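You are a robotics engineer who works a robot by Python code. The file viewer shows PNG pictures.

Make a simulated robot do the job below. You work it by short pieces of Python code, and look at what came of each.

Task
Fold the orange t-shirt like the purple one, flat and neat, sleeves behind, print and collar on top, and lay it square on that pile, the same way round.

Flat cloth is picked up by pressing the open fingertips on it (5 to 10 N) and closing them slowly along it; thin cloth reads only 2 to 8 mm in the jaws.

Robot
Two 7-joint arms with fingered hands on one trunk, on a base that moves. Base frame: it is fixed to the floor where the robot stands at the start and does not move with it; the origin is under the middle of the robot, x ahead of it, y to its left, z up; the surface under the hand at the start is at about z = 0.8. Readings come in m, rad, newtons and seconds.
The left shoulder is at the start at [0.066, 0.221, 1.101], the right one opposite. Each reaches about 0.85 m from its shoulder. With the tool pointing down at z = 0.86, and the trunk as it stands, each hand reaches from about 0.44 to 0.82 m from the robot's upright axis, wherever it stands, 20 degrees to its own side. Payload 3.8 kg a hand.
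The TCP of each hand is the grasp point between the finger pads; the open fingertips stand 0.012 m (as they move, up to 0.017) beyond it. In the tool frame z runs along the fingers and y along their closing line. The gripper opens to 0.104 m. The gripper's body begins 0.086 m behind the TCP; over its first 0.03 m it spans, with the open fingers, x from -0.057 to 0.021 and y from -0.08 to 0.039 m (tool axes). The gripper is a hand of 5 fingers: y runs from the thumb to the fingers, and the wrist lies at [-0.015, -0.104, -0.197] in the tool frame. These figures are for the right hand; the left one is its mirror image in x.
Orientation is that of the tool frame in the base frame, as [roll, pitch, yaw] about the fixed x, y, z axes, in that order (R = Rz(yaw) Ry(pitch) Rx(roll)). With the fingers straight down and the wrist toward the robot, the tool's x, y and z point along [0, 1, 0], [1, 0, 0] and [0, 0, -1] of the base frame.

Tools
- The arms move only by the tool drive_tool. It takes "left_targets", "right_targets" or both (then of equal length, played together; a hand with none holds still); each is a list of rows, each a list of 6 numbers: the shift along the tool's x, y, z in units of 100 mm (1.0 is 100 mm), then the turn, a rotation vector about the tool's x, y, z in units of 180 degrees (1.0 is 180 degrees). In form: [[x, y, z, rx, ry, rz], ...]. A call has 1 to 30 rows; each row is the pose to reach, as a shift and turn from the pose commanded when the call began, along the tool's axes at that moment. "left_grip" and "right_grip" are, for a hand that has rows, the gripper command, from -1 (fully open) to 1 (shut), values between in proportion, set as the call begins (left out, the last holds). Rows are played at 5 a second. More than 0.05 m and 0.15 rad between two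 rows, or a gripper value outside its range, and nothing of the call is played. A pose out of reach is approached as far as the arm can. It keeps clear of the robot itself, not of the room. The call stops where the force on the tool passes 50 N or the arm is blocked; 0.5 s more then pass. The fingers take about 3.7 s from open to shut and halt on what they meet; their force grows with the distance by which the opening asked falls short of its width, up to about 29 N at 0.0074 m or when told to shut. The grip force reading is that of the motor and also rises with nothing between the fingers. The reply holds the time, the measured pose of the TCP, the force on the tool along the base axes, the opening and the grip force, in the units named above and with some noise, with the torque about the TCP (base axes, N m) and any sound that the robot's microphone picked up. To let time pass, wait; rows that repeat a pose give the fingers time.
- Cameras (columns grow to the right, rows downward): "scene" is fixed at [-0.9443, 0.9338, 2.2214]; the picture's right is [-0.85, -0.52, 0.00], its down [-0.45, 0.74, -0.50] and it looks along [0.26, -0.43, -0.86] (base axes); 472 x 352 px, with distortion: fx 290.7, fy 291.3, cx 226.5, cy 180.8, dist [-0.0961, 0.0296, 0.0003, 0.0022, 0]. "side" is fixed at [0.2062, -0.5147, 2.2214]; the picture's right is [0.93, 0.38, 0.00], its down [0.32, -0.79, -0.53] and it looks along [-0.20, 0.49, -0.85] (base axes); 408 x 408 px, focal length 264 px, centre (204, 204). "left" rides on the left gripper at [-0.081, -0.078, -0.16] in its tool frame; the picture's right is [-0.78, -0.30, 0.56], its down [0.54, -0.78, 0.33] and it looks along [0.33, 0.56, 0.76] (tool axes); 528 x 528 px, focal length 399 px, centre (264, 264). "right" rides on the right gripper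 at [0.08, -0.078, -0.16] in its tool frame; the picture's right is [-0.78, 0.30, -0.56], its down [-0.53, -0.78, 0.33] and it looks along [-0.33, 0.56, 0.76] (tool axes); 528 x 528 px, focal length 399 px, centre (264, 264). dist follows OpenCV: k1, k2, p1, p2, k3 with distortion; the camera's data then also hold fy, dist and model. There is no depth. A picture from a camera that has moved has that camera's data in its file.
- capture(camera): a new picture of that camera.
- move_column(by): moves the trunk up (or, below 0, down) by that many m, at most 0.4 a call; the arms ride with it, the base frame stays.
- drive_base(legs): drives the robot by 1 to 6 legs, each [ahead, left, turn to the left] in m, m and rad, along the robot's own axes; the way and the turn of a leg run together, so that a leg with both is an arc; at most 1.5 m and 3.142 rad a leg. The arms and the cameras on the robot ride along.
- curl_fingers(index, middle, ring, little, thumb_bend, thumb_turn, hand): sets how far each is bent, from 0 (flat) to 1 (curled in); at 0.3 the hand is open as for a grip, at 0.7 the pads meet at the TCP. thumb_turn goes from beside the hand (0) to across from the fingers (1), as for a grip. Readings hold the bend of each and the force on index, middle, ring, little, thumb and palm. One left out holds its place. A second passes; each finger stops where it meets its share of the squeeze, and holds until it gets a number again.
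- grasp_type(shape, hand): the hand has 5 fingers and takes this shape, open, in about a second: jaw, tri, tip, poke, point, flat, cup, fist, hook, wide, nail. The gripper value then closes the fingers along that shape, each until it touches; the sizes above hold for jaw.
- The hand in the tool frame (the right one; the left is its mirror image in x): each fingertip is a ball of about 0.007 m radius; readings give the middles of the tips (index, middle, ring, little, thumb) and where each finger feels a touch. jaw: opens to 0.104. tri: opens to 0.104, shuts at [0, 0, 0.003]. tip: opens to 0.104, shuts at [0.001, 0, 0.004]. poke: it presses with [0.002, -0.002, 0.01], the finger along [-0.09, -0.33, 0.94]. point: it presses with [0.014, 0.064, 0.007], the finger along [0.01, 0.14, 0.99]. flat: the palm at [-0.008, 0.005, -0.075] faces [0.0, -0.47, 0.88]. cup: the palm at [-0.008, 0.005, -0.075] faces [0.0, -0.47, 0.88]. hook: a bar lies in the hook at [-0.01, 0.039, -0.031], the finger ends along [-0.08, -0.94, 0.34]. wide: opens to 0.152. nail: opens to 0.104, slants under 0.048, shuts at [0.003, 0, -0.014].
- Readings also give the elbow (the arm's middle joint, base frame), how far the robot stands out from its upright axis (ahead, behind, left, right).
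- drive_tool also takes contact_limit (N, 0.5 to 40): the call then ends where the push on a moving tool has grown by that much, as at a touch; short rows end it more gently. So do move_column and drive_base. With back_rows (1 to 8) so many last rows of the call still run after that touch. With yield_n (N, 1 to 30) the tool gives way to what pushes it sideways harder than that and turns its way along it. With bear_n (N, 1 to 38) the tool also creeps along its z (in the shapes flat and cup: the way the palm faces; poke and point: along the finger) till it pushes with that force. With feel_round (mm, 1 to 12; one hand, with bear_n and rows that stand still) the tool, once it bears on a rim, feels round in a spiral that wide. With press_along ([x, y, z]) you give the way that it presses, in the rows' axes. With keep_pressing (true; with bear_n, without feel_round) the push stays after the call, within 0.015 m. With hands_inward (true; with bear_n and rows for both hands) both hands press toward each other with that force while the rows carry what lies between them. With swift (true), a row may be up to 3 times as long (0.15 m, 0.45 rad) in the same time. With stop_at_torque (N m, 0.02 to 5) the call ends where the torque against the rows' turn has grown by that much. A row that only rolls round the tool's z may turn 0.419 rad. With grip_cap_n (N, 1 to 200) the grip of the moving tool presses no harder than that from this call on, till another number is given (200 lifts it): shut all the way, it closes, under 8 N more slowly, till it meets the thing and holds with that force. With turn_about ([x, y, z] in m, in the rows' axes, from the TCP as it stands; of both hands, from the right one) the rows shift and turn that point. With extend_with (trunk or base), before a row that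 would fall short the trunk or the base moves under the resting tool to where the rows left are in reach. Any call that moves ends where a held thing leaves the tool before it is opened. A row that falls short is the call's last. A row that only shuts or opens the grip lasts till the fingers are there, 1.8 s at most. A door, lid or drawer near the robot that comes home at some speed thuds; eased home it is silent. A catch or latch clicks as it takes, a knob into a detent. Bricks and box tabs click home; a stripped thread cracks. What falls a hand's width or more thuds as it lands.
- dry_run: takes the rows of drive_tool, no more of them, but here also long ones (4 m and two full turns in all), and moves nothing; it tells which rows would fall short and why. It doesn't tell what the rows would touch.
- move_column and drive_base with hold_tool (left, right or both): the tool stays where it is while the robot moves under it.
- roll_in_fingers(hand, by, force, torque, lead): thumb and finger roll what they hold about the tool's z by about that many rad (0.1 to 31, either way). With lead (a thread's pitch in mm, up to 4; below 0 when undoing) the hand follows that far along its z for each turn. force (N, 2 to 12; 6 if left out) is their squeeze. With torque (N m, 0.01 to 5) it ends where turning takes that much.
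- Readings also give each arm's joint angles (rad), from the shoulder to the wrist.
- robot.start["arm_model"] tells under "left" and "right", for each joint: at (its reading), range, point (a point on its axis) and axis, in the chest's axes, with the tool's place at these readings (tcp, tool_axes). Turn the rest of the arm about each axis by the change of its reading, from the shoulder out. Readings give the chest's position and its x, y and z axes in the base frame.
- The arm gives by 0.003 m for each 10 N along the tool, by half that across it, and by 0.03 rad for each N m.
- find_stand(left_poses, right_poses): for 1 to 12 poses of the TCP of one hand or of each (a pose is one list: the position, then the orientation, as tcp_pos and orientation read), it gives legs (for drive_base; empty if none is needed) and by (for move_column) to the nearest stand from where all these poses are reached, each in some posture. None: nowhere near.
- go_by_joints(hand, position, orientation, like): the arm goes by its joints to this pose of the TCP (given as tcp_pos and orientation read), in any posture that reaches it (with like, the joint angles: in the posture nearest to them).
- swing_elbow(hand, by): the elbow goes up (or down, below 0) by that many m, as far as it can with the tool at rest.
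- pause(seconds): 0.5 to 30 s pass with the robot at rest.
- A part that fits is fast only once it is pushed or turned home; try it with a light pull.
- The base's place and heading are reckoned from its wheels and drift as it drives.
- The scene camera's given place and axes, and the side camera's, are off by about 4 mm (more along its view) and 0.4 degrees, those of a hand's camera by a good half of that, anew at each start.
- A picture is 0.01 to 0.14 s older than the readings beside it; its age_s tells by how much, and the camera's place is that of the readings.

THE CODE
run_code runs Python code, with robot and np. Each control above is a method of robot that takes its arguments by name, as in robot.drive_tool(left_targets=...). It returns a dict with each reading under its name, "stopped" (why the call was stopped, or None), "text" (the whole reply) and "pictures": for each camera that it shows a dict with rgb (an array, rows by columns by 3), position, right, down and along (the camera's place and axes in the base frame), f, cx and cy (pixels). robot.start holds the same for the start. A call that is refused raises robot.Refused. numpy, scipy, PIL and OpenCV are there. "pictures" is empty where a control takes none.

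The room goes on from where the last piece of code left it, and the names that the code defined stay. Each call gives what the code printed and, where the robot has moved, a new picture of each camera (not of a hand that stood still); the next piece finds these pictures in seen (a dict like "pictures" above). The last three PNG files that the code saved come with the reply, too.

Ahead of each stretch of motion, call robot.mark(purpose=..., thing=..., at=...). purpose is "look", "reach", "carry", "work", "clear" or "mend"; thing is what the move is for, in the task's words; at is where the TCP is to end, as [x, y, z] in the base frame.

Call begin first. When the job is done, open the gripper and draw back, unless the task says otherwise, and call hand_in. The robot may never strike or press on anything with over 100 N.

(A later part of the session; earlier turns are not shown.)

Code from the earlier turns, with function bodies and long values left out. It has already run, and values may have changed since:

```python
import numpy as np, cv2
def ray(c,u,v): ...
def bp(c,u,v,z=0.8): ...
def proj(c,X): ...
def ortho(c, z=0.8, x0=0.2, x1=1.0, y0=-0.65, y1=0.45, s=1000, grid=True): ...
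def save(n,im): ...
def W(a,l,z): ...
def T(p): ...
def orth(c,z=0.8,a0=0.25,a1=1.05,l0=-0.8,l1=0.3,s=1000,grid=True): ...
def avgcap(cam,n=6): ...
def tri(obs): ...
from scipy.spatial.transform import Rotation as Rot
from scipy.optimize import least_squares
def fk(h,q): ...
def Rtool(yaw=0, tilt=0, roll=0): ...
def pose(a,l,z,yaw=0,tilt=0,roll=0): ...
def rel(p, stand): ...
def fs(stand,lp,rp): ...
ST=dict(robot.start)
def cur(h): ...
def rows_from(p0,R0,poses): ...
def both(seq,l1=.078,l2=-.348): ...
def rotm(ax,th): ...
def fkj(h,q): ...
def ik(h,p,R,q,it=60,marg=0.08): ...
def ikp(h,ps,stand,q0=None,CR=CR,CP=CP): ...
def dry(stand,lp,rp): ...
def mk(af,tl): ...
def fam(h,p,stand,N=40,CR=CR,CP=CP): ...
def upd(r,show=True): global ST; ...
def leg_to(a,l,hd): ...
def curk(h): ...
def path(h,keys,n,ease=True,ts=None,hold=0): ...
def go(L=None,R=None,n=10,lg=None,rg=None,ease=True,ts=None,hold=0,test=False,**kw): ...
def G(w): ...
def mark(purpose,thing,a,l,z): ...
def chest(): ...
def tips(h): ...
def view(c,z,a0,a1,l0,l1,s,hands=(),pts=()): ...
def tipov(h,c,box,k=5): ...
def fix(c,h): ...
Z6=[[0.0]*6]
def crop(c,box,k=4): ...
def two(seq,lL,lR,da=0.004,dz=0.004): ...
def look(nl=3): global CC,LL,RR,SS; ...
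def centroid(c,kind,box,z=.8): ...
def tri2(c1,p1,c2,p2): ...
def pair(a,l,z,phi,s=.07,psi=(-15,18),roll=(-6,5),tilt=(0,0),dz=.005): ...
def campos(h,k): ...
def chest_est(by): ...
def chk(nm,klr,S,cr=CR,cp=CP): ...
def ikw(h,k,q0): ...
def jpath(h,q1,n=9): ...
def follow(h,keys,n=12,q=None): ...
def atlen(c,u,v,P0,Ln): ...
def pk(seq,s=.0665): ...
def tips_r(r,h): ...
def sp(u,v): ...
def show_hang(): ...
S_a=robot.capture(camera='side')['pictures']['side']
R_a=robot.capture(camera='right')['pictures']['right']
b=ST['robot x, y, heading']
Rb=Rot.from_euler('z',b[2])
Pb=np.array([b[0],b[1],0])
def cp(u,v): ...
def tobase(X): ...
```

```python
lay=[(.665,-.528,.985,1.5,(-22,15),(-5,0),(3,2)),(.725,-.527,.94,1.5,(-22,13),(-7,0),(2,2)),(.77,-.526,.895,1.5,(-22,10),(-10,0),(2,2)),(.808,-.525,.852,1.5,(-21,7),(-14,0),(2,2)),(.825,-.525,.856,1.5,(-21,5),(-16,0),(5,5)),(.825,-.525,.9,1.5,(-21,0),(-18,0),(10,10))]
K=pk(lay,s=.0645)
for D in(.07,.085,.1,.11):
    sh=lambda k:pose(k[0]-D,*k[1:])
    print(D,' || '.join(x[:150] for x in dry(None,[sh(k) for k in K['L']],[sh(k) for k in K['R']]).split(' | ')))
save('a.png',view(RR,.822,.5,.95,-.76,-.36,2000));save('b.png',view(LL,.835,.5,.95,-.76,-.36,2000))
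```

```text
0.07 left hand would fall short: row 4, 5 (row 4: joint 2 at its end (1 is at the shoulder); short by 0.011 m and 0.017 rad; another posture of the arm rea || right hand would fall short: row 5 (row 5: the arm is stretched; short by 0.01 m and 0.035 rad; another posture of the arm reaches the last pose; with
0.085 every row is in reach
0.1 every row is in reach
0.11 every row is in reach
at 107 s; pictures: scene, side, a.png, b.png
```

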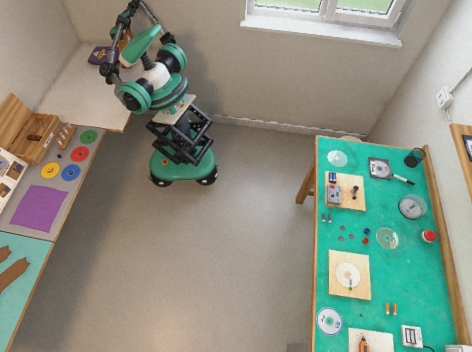

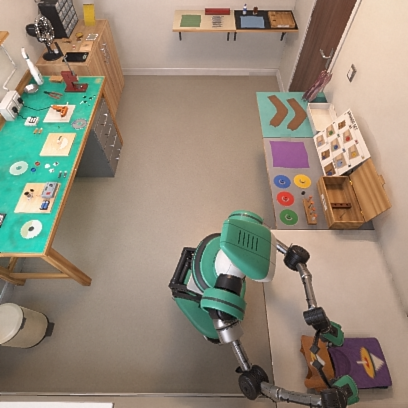

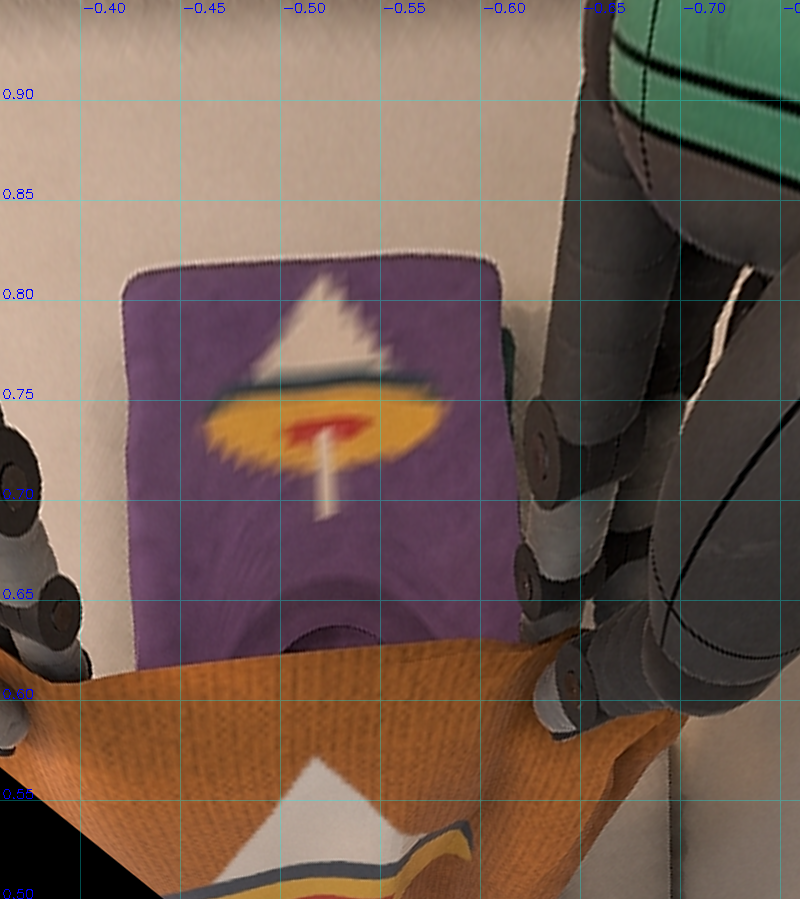

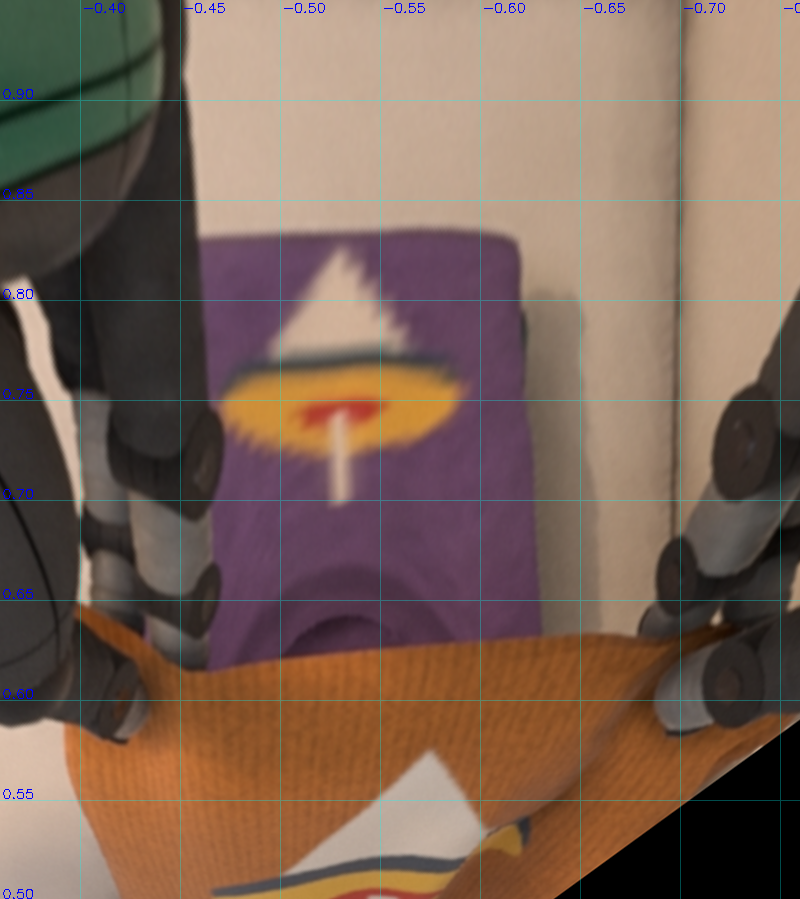

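```python
mark('carry','orange t-shirt',.59,-.526,1.02)
upd(robot.drive_base(legs=[leg_to(0.148,-0.094,-18)]))
look()
save('a.png',np.hstack([crop(RR,(0,100,330,528),2),crop(LL,(198,100,528,528),2)]))
save('b.png',np.hstack([crop(CC,(75,15,155,95),8),crop(SS,(295,320,375,400),8)]))
print(curk('left').round(3),curk('right').round(3))
```

```text
t 108.8 stopped None
  left tcp [ 0.59   -0.4604  1.0186] F [0.8, -1.3, -0.3] open 0.0 gf 29.3 elb [ 0.52 -0.11  1.04] q [ 1.93 -0.35 -0.96  1.19  0.62 -1.87  1.15] ff [0.1, 0.0, 0.0, 0.1, 0.0, 0.0]
  right tcp [ 0.5935 -0.59    1.0174] F [-0.7, 1.0, -0.5] open 0.0 gf 28.9 elb [ 0.3  -0.6   0.95] q [ 1.44  0.82 -0.18  1.57  1.27 -1.9  -0.23] ff [0.1, 0.0, 0.1, 0.0, 0.0, 0.0]
  base [ 0.147 -0.094] -17.7 chest [ 0.207 -0.115  1.022]
[  0.59   -0.46    1.019 -20.471   3.93   -3.667] [ 0.594 -0.59   1.017 17.688  1.696  0.   ]
at 109 s; pictures: scene, right, left, side, a.png, b.png
```

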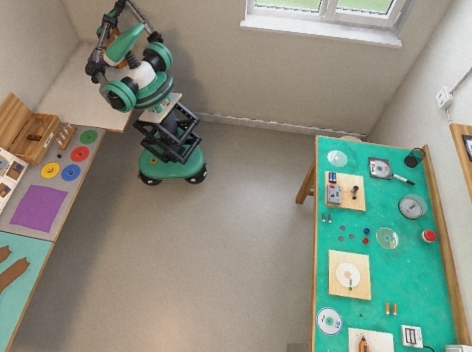

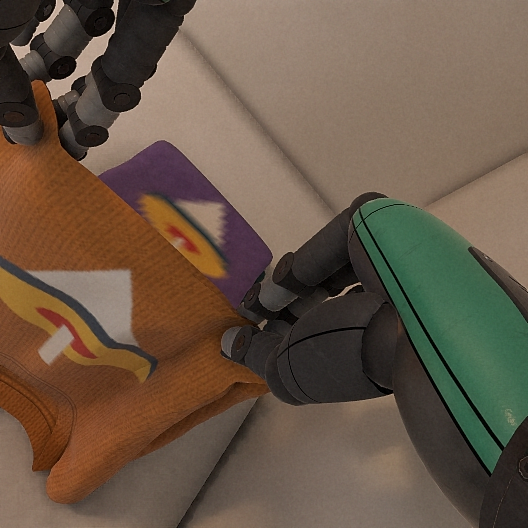

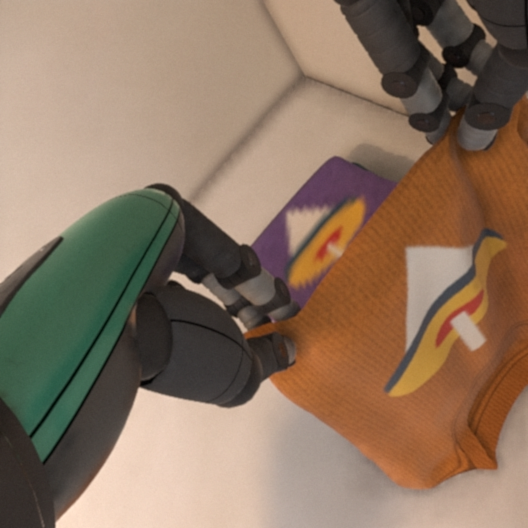

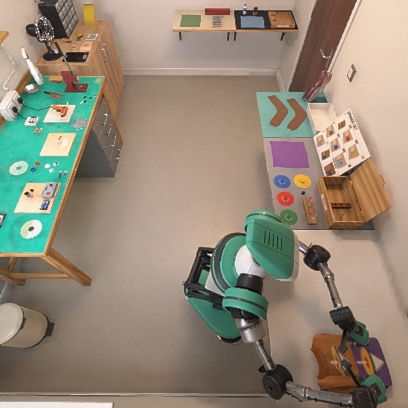

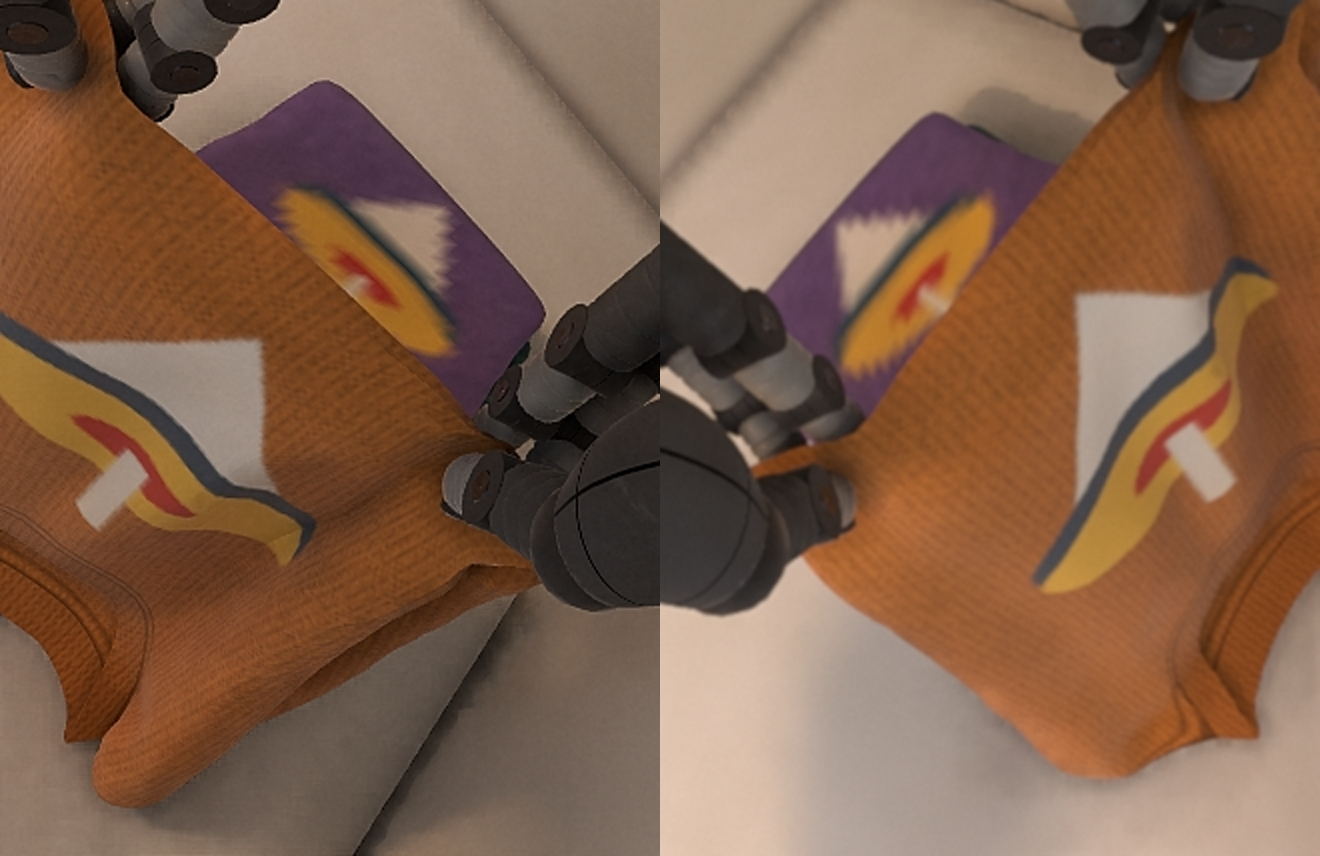

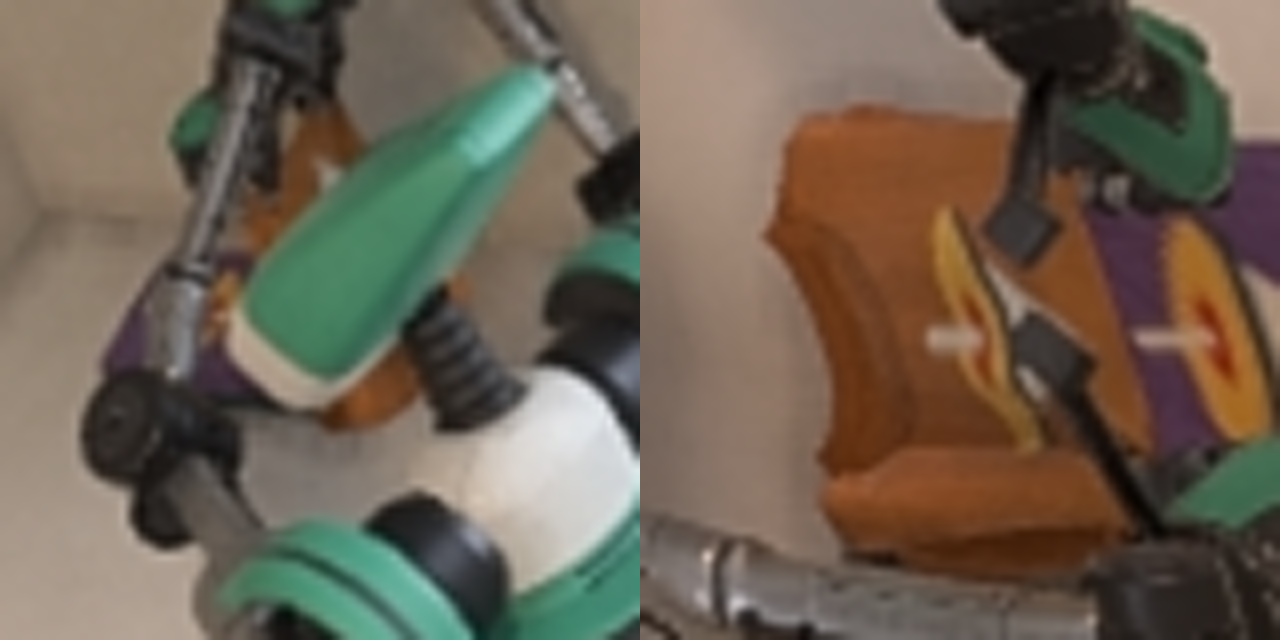

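```python
def pk2(seq,s=.0645,da=.008,dz=.008):
    K=pk(seq,s);K['L']=[(k[0]+da,k[1],k[2]+dz-.002)+tuple(k[3:]) for k in K['L']];return K
lay=[(.662,-.524,.988,2,(-22,15),(-5,0),(3,2)),(.722,-.523,.942,2,(-22,13),(-7,0),(2,2)),(.772,-.522,.89,2,(-22,10),(-10,0),(2,2))]
mark('carry','orange t-shirt',.775,-.522,.89)
r=go(**pk2(lay),n=16)
look()
save('a.png',orth(SS,z=.84,a0=.48,a1=.9,l0=-.7,l1=-.34,s=2200))
save('b.png',view(RR,.824,.62,.92,-.7,-.36,2400));save('c.png',view(LL,.832,.62,.92,-.7,-.36,2400))
```

```text
t 113.3 stopped None
  left tcp [ 0.7775 -0.4564  0.8987] F [0.5, -1.4, -0.1] open 0.0 gf 28.9 elb [ 0.55 -0.08  1.05] q [ 2.   -0.18 -1.49  0.74  1.15 -1.16  1.02] ff [0.0, 0.0, 0.0, 0.0, 0.0, 0.0]
  right tcp [ 0.7732 -0.5862  0.8908] F [-0.8, 0.7, -0.1] open 0.0 gf 29.1 elb [ 0.38 -0.54  0.95] q [ 1.56  0.52 -0.52  0.99  1.02 -1.42 -0.37] ff [0.1, 0.0, 0.0, 0.0, 0.0, 0.1]
  base [ 0.147 -0.094] -17.7 chest [ 0.206 -0.114  1.022]
at 114 s; pictures: scene, right, left, side, a.png, b.png, c.png
```

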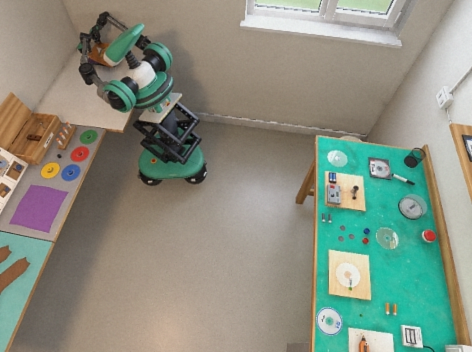

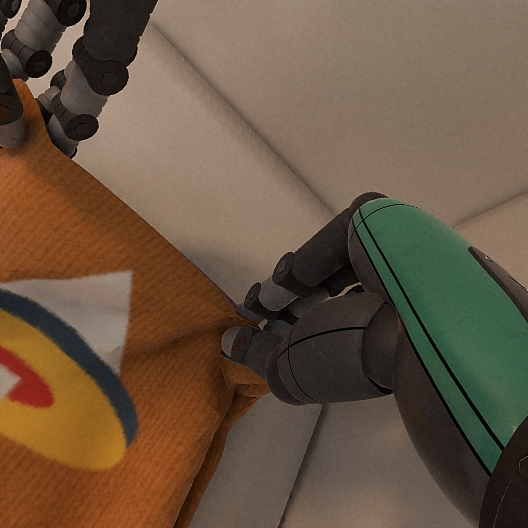

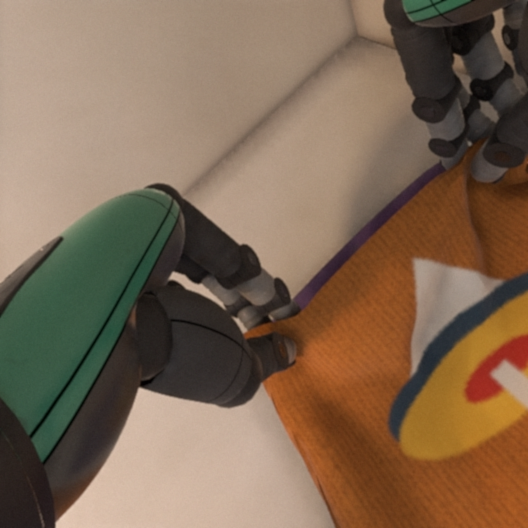

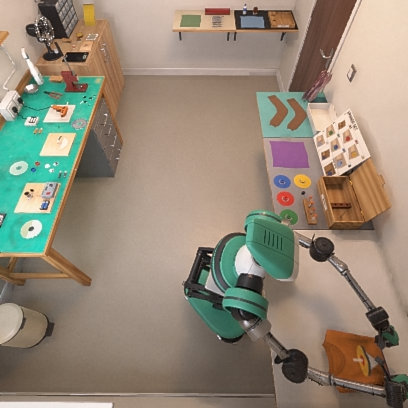

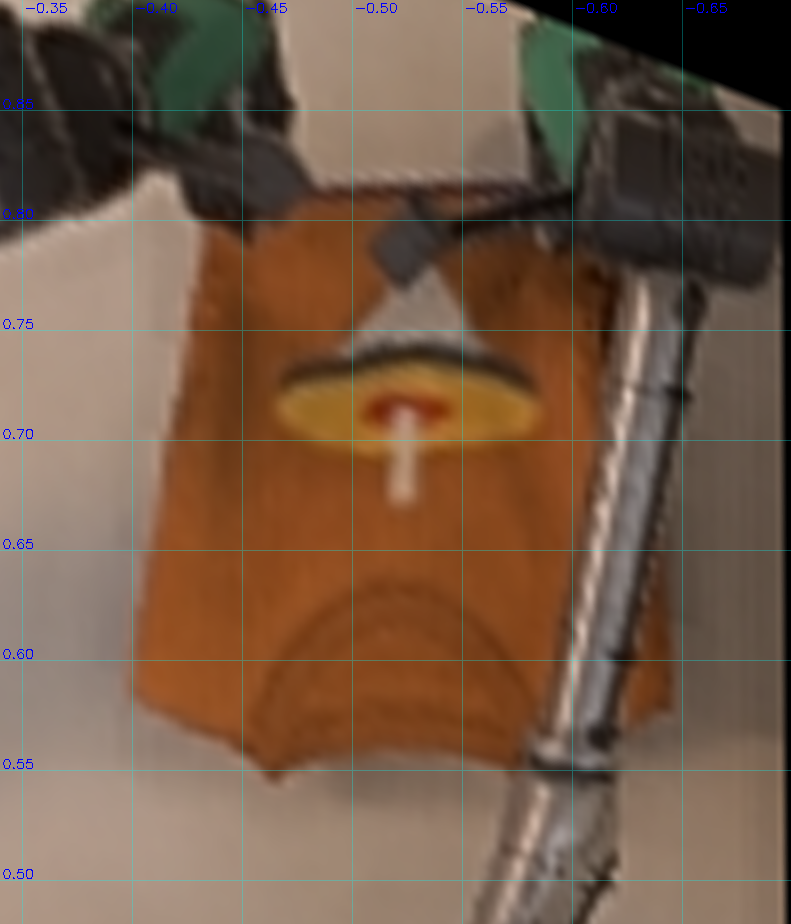

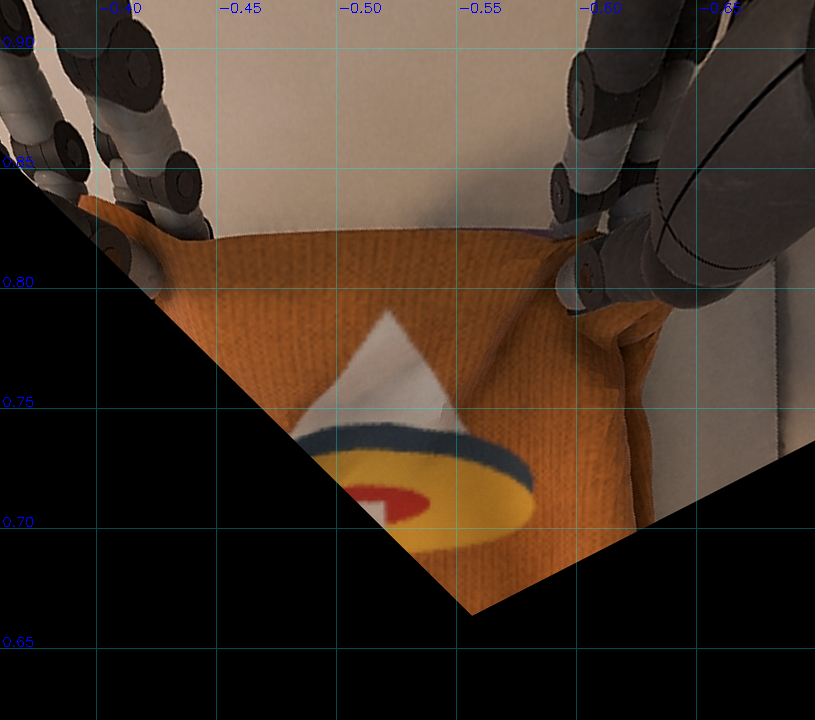

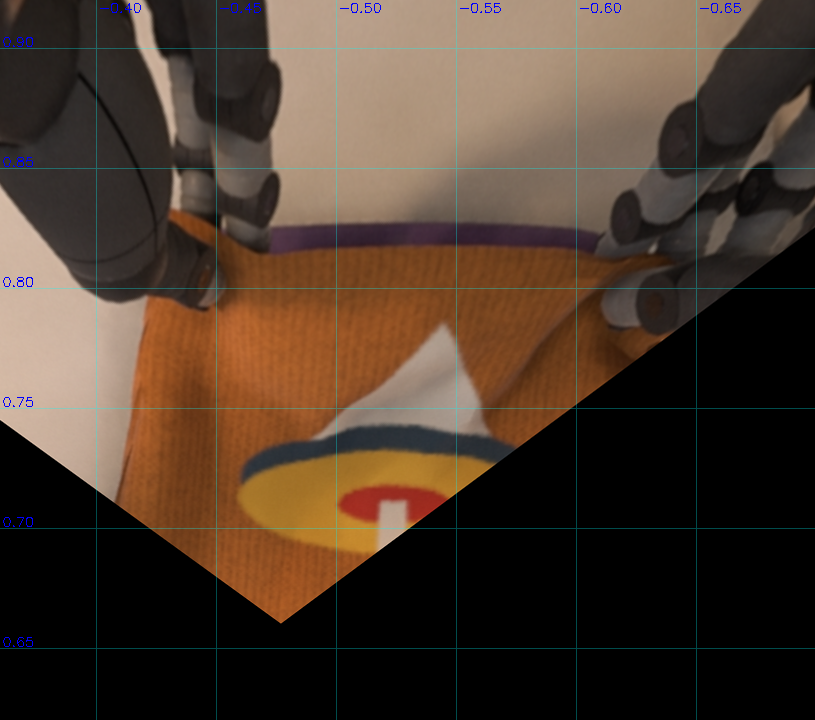

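```python
up=[(.71,-.522,.97,2,(-22,12),(-8,0),(3,3)),(.645,-.51,1.075,0,(-22,14),(-6,1),(6,6)),(.63,-.44,1.115,-8,(-19,16),(-10,8),(8,8)),(.635,-.34,1.115,-17,(-16,17),(-18,17),(6,6))]
K=pk2(up,s=.063,da=.005,dz=.006)
for h,k in(('left','L'),('right','R')):
    q=np.array(ST[h+'_joint angles']);cR,cP=chest();els=[]
    for p in path(h,K[k],26):
        q,e,pts=ik(h,cR.T@(np.array(p[:3])-cP),cR.T@Rot.from_euler('xyz',p[3:]).as_matrix(),q);els.append(np.r_[T(cR@pts[3]+cP),T(cR@pts[5]+cP)[1],e])
    print(h,q.round(2),np.array(els)[3::4].round(3).tolist())
go(**K,n=26,test=True)
```

```text
left [ 2.2   0.5  -1.1   1.65  1.45 -1.5   1.05] [[0.552, -0.074, 1.056, -0.377, 0.0], [0.549, -0.069, 1.082, -0.38, 0.0], [0.531, -0.067, 1.128, -0.376, 0.001], [0.551, -0.004, 1.15, -0.3, 0.0], [0.578, 0.074, 1.127, -0.21, 0.001], [0.584, 0.11, 1.111, -0.164, 0.0]]
right [ 1.72  0.57 -0.37  1.76  1.24 -1.93  0.66] [[0.368, -0.549, 0.951, -0.625, 0.0], [0.352, -0.565, 0.959, -0.627, 0.0], [0.337, -0.58, 0.987, -0.624, 0.001], [0.344, -0.576, 1.001, -0.574, 0.001], [0.36, -0.564, 0.992, -0.511, 0.0], [0.369, -0.556, 0.993, -0.478, 0.0]]
DRY: every row is in reach
at 114 s; pictures: scene, side
```

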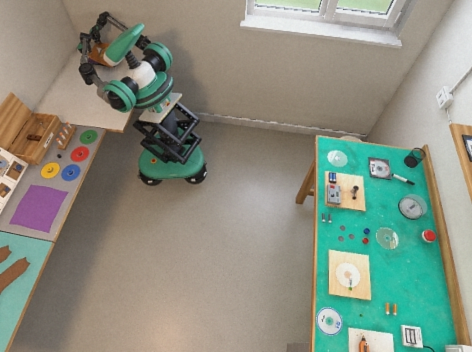

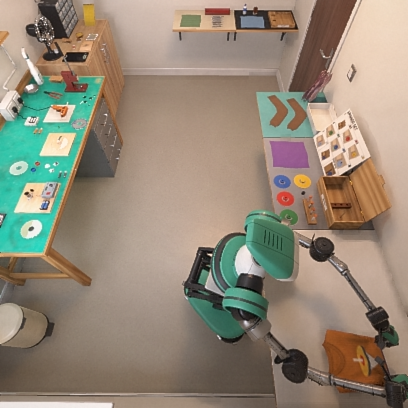

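```python
mark('mend','orange t-shirt',.635,-.34,1.115)
r=go(**K,n=26,hold=2)
look()
save('a.png',np.hstack([crop(RR,(0,100,330,528),2),crop(LL,(198,100,528,528),2)]))
save('b.png',orth(SS,z=.9,a0=.45,a1=.9,l0=-.68,l1=-.15,s=1800))
```

```text
t 119.6 stopped None
  left tcp [ 0.6587 -0.279   1.1201] F [0.3, -0.3, -0.3] open 0.0 gf 28.9 elb [0.57 0.14 1.14] q [ 2.36  0.56 -1.3   1.66  1.58 -1.37  1.06] ff [0.0, 0.0, 0.0, 0.1, 0.1, 0.1]
  right tcp [ 0.6165 -0.4006  1.1157] F [0.1, -0.1, -0.7] open 0.0 gf 29.1 elb [ 0.34 -0.58  1.02] q [ 1.8   0.7  -0.53  1.75  1.38 -1.8   0.69] ff [0.0, 0.0, 0.0, 0.0, 0.1, 0.0]
  base [ 0.147 -0.094] -17.7 chest [ 0.206 -0.114  1.022]
at 120 s; pictures: scene, right, left, side, a.png, b.png
```

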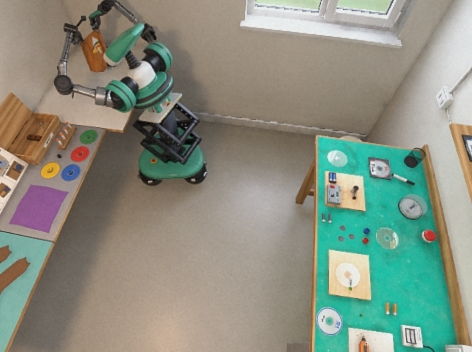

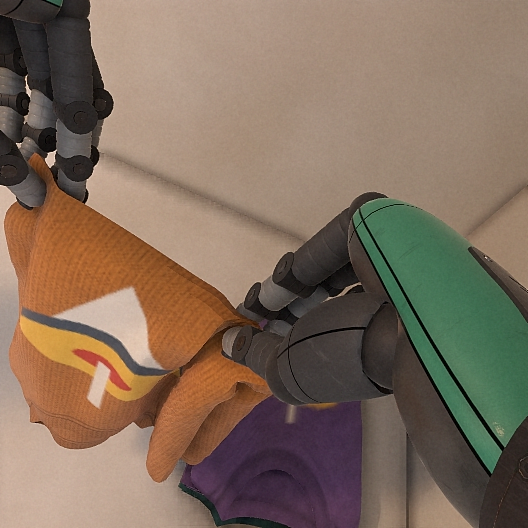

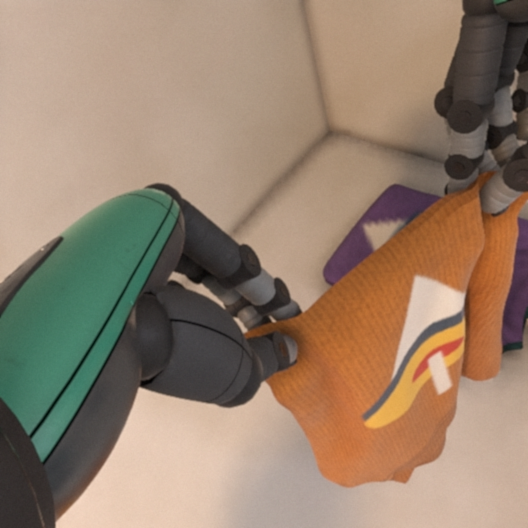

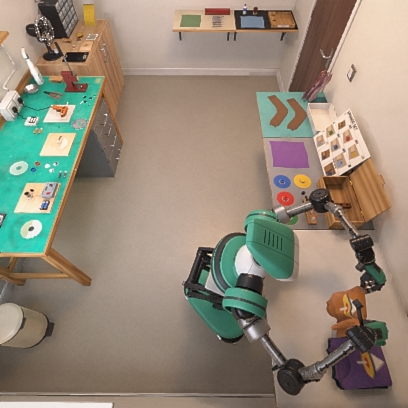

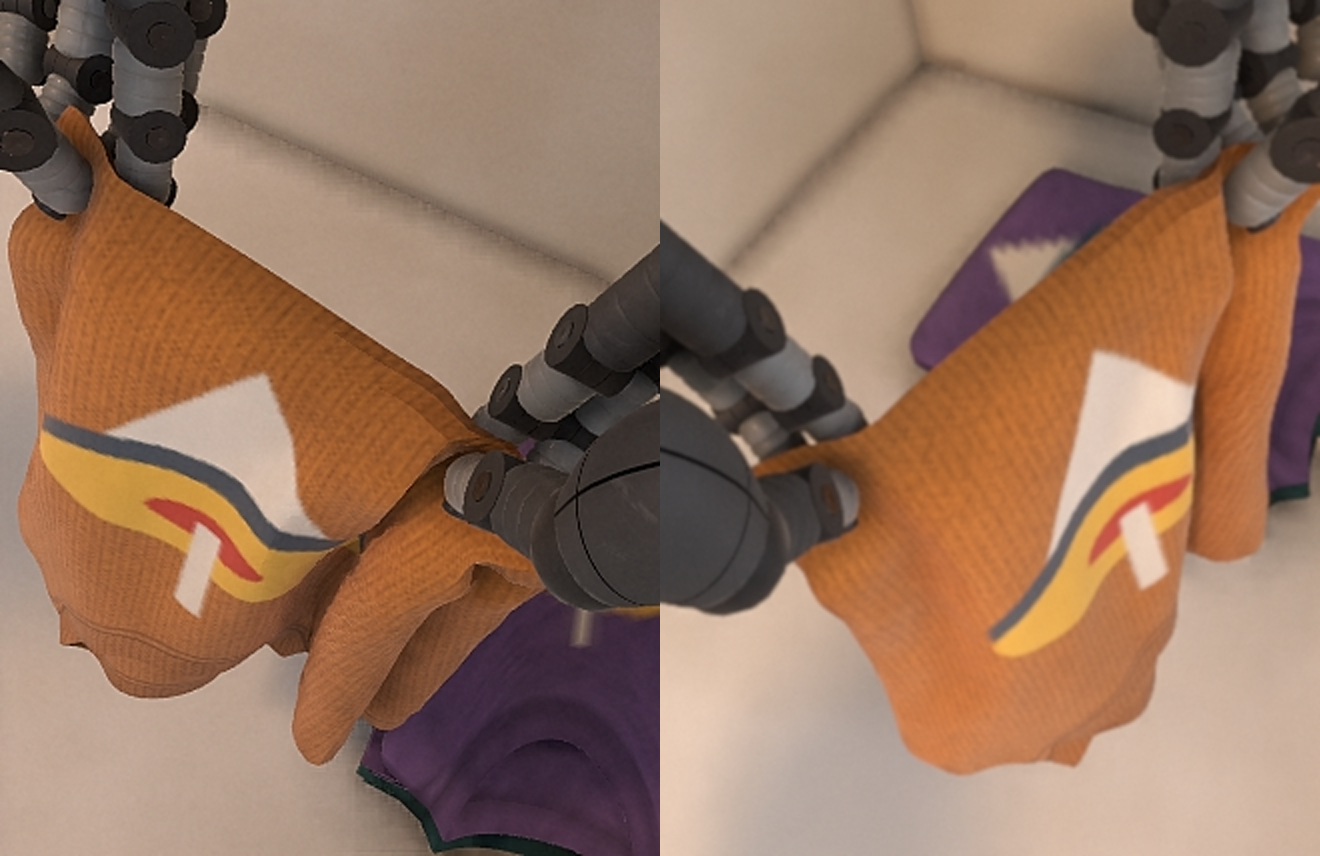

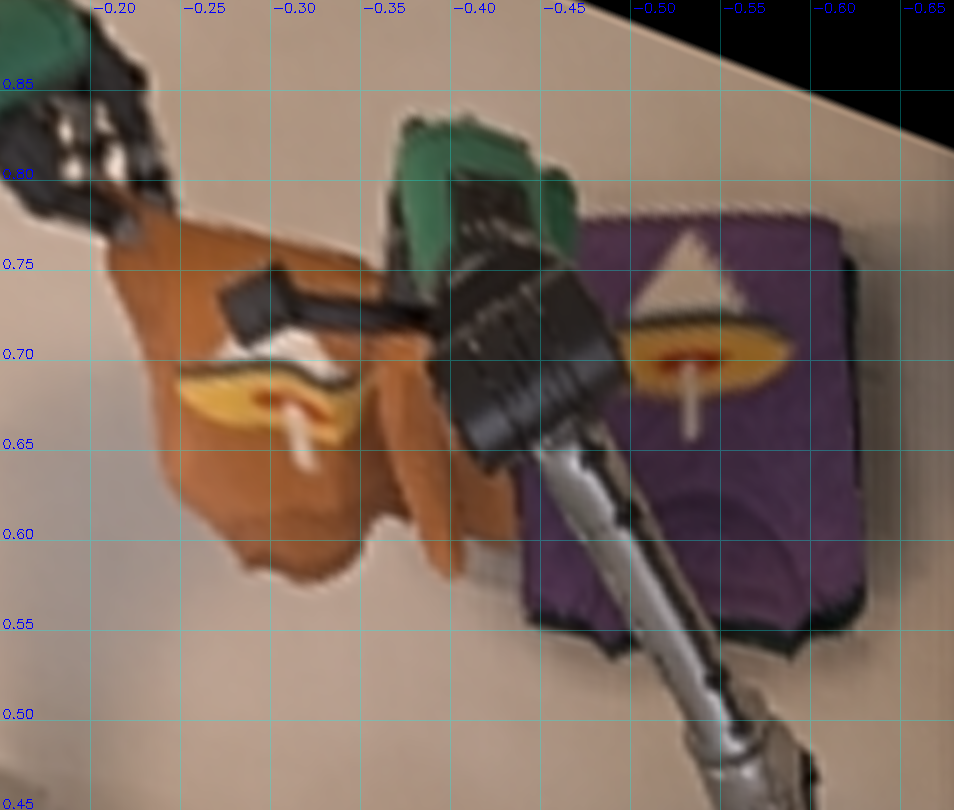

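```python
mark('mend','orange t-shirt',.545,-.165,1.115)
upd(robot.drive_base(legs=[leg_to(0.0,-0.08,0)]))
kl,kr=curk('left'),curk('right');print(kl.round(3),kr.round(3))
c0=(kl+kr)/2
lay=[(c0[0]+.005,c0[1],1.06,0,(-16,17),(-18,17),(4,4)),(c0[0]+.07,c0[1],.985,0,(-16,17),(-17,16),(2,2)),(c0[0]+.14,c0[1],.91,0,(-16,17),(-12,11),(0,0)),(c0[0]+.215,c0[1],.832,0,(-15,18),(-6,5),(-5,-5))]
K=pk2(lay,s=.064,da=.005,dz=.006)
go(**K,n=24,test=True)
```

```text
t 122.1 stopped None
  left tcp [ 0.5423 -0.1013  1.1194] F [0.4, -0.4, -0.6] open 0.0 gf 29.0 elb [0.33 0.27 1.14] q [ 2.36  0.56 -1.3   1.66  1.58 -1.37  1.06] ff [0.0, 0.1, 0.1, 0.1, 0.0, 0.1]
  right tcp [ 0.5395 -0.2298  1.1147] F [0.2, 0.3, -0.6] open 0.0 gf 28.5 elb [ 0.33 -0.48  1.02] q [ 1.8   0.7  -0.54  1.75  1.38 -1.8   0.69] ff [0.0, 0.0, 0.0, 0.1, 0.0, 0.0]
  base [ 0.004 -0.08 ] -0.1 chest [ 0.061 -0.082  1.022]
[  0.542  -0.101   1.119 -15.428   5.993 -17.991] [ 0.54  -0.23   1.115 17.746  5.935 16.902]
DRY: every row is in reach
at 123 s; pictures: scene, right, left, side
```

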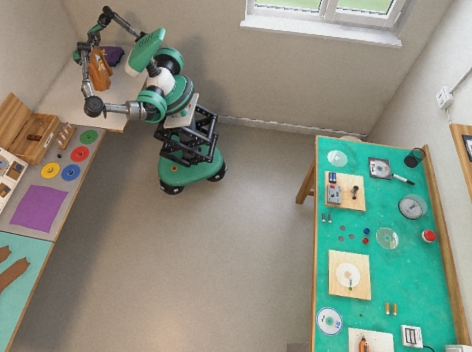

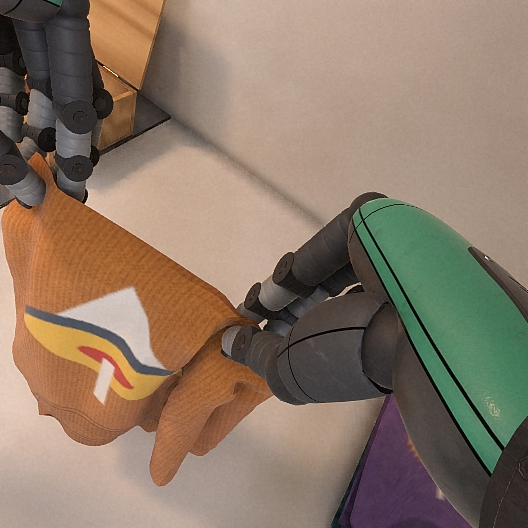

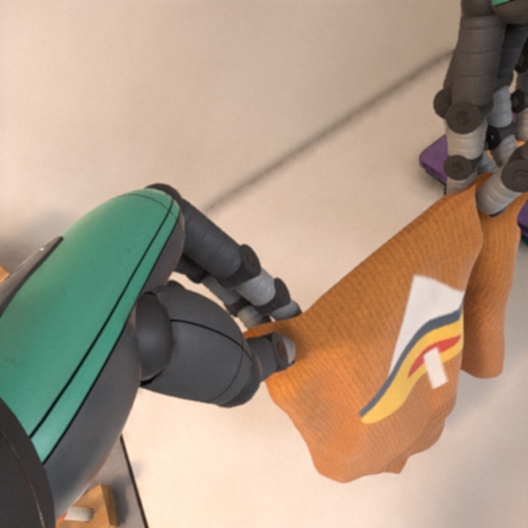

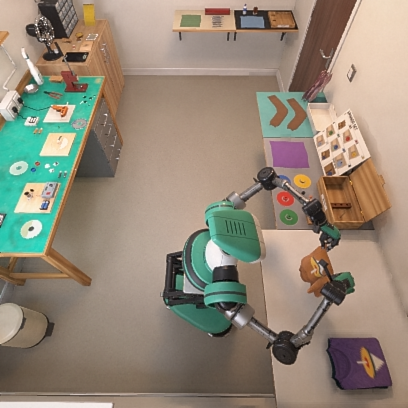

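```python
lc=-.165
lay=[(.49,lc,1.065,0,(-16,17),(-18,17),(6,6)),(.51,lc,1.028,0,(-16,17),(-18,17),(5,5)),(.595,lc,.98,0,(-16,17),(-17,16),(2,2)),(.68,lc,.912,0,(-16,17),(-12,11),(0,0)),(.768,lc,.83,0,(-15,18),(-6,5),(-3,-3))]
K=pk2(lay,s=.0645,da=.005,dz=.006)
mark('mend','orange t-shirt',.768,lc,.83)
r=go(**K,n=28)
look()
save('a.png',np.hstack([crop(RR,(0,100,330,528),2),crop(LL,(198,100,528,528),2)]))
save('b.png',orth(SS,z=.82,a0=.45,a1=.87,l0=-.38,l1=.05,s=2000));save('c.png',crop(CC,(55,40,155,130),9))
```

```text
t 129.2 stopped None
  left tcp [ 0.7725 -0.1016  0.8362] F [0.3, -0.8, 0.1] open 0.0 gf 28.8 elb [0.39 0.08 1.02] q [ 1.91 -0.09 -1.48  0.39  1.46 -1.02  0.26] ff [0.0, 0.0, 0.0, 0.1, 0.1, 0.1]
  right tcp [ 0.7677 -0.229   0.8304] F [-0.4, 0.2, -0.2] open 0.0 gf 28.8 elb [ 0.38 -0.38  0.96] q [ 1.64  0.33 -0.87  0.85  1.02 -1.24  0.06] ff [0.1, 0.1, 0.1, 0.1, 0.1, 0.0]
  base [ 0.004 -0.08 ] -0.1 chest [ 0.061 -0.082  1.022]
at 129 s; pictures: scene, right, left, side, a.png, b.png, c.png
```

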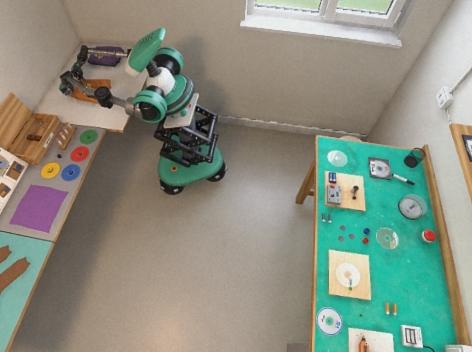

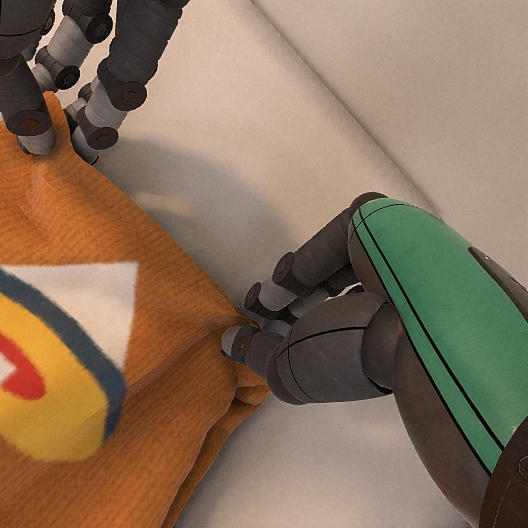

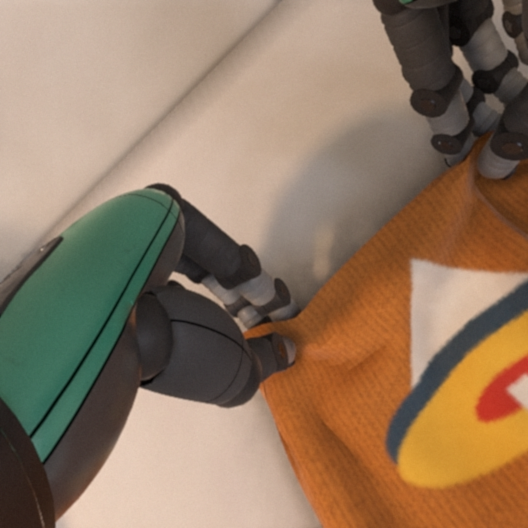

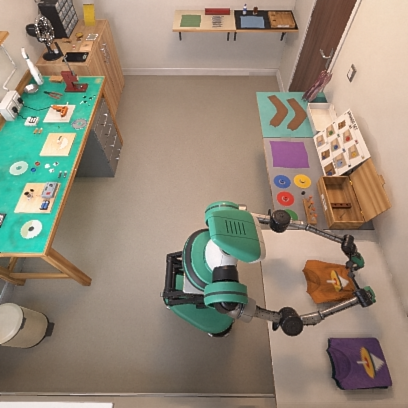

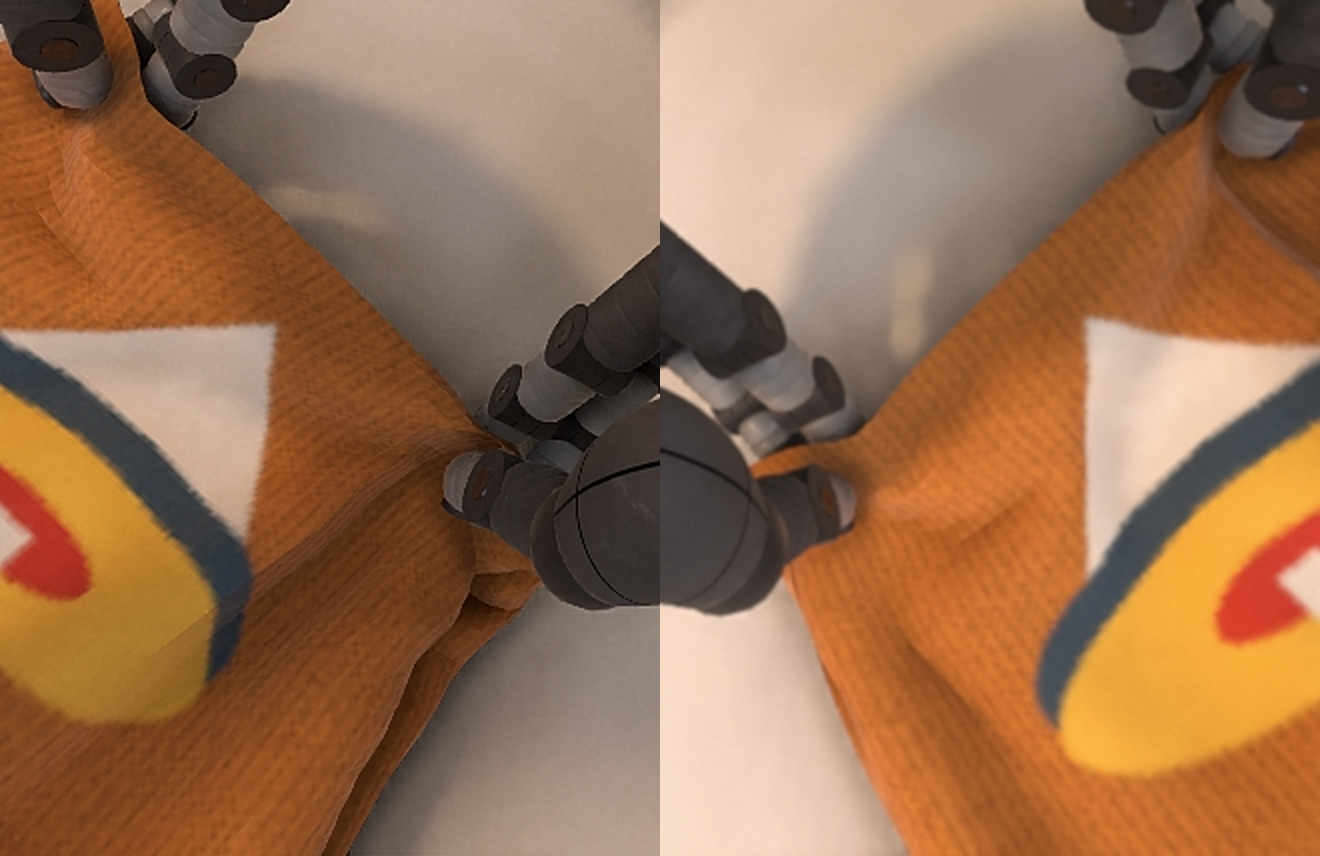

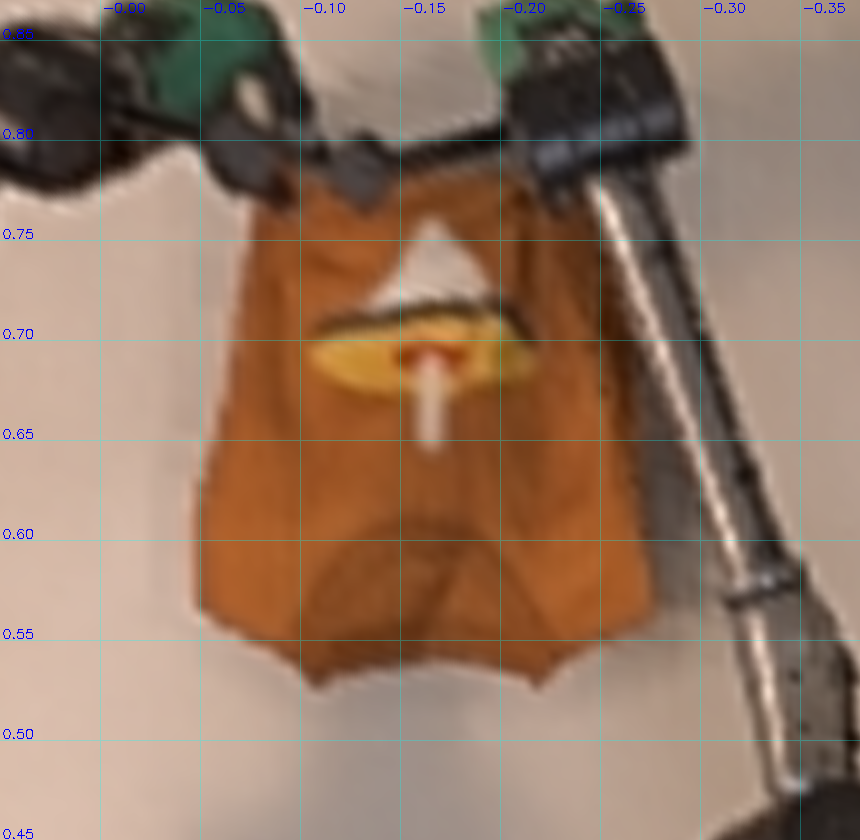

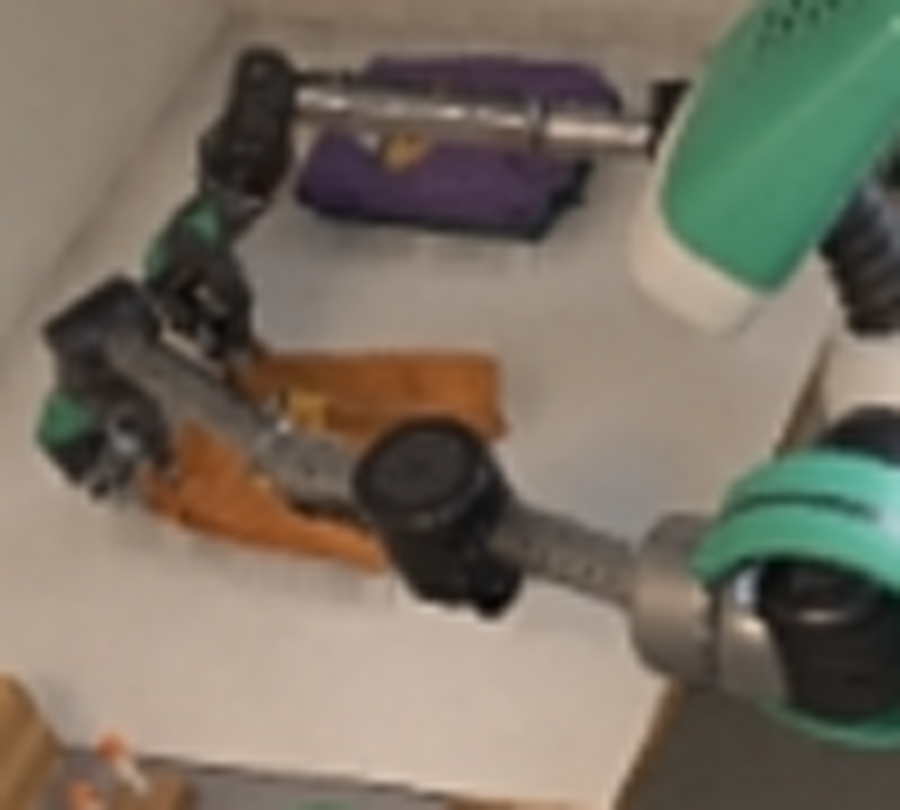

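```python
mark('mend','orange t-shirt',.545,-.108,.86)
upd(robot.drive_tool(left_targets=Z6*4,right_targets=Z6*4,left_grip=G(.03),right_grip=G(.03)),False)
Lk=[(.772,-.10,.865,-15,0,-6),(.72,-.02,.92,-5,3,-4),(.60,.10,.93,10,5,0)]
Rk=[(.77,-.229,.86,18,0,5),(.70,-.21,.90,12,0,2),(.543,-.108,.865,0,0,0)]
r=go(L=Lk,R=Rk,n=16,lg=G(.045),rg=G(.022))
look()
save('a.png',view(RR,.803,.47,.72,-.3,0.02,3000,['right']));save('b.png',orth(SS,z=.82,a0=.45,a1=.87,l0=-.38,l1=.05,s=2000));save('c.png',crop(RR,(0,150,400,528),2.5))
```

```text
t 135.6 stopped None
  left tcp [0.5992 0.099  0.9309] F [0.1, -0.2, -0.2] open 0.0437 gf 0.0 elb [0.28 0.36 1.08] q [ 2.25  0.93 -1.66  1.95  1.16 -1.41  1.23] ff [0.1, 0.0, 0.0, 0.1, 0.1, 0.1]
  right tcp [ 0.5426 -0.1083  0.8653] F [-0.2, -0.6, 0.0] open 0.0217 gf 0.0 elb [ 0.36 -0.41  0.92] q [ 1.52  0.47 -1.03  1.99  0.74 -1.82  1.15] ff [0.0, 0.1, 0.0, 0.0, 0.1, 0.0]
  base [ 0.004 -0.08 ] -0.1 chest [ 0.061 -0.082  1.022]
at 136 s; pictures: scene, right, left, side, a.png, b.png, c.png
```

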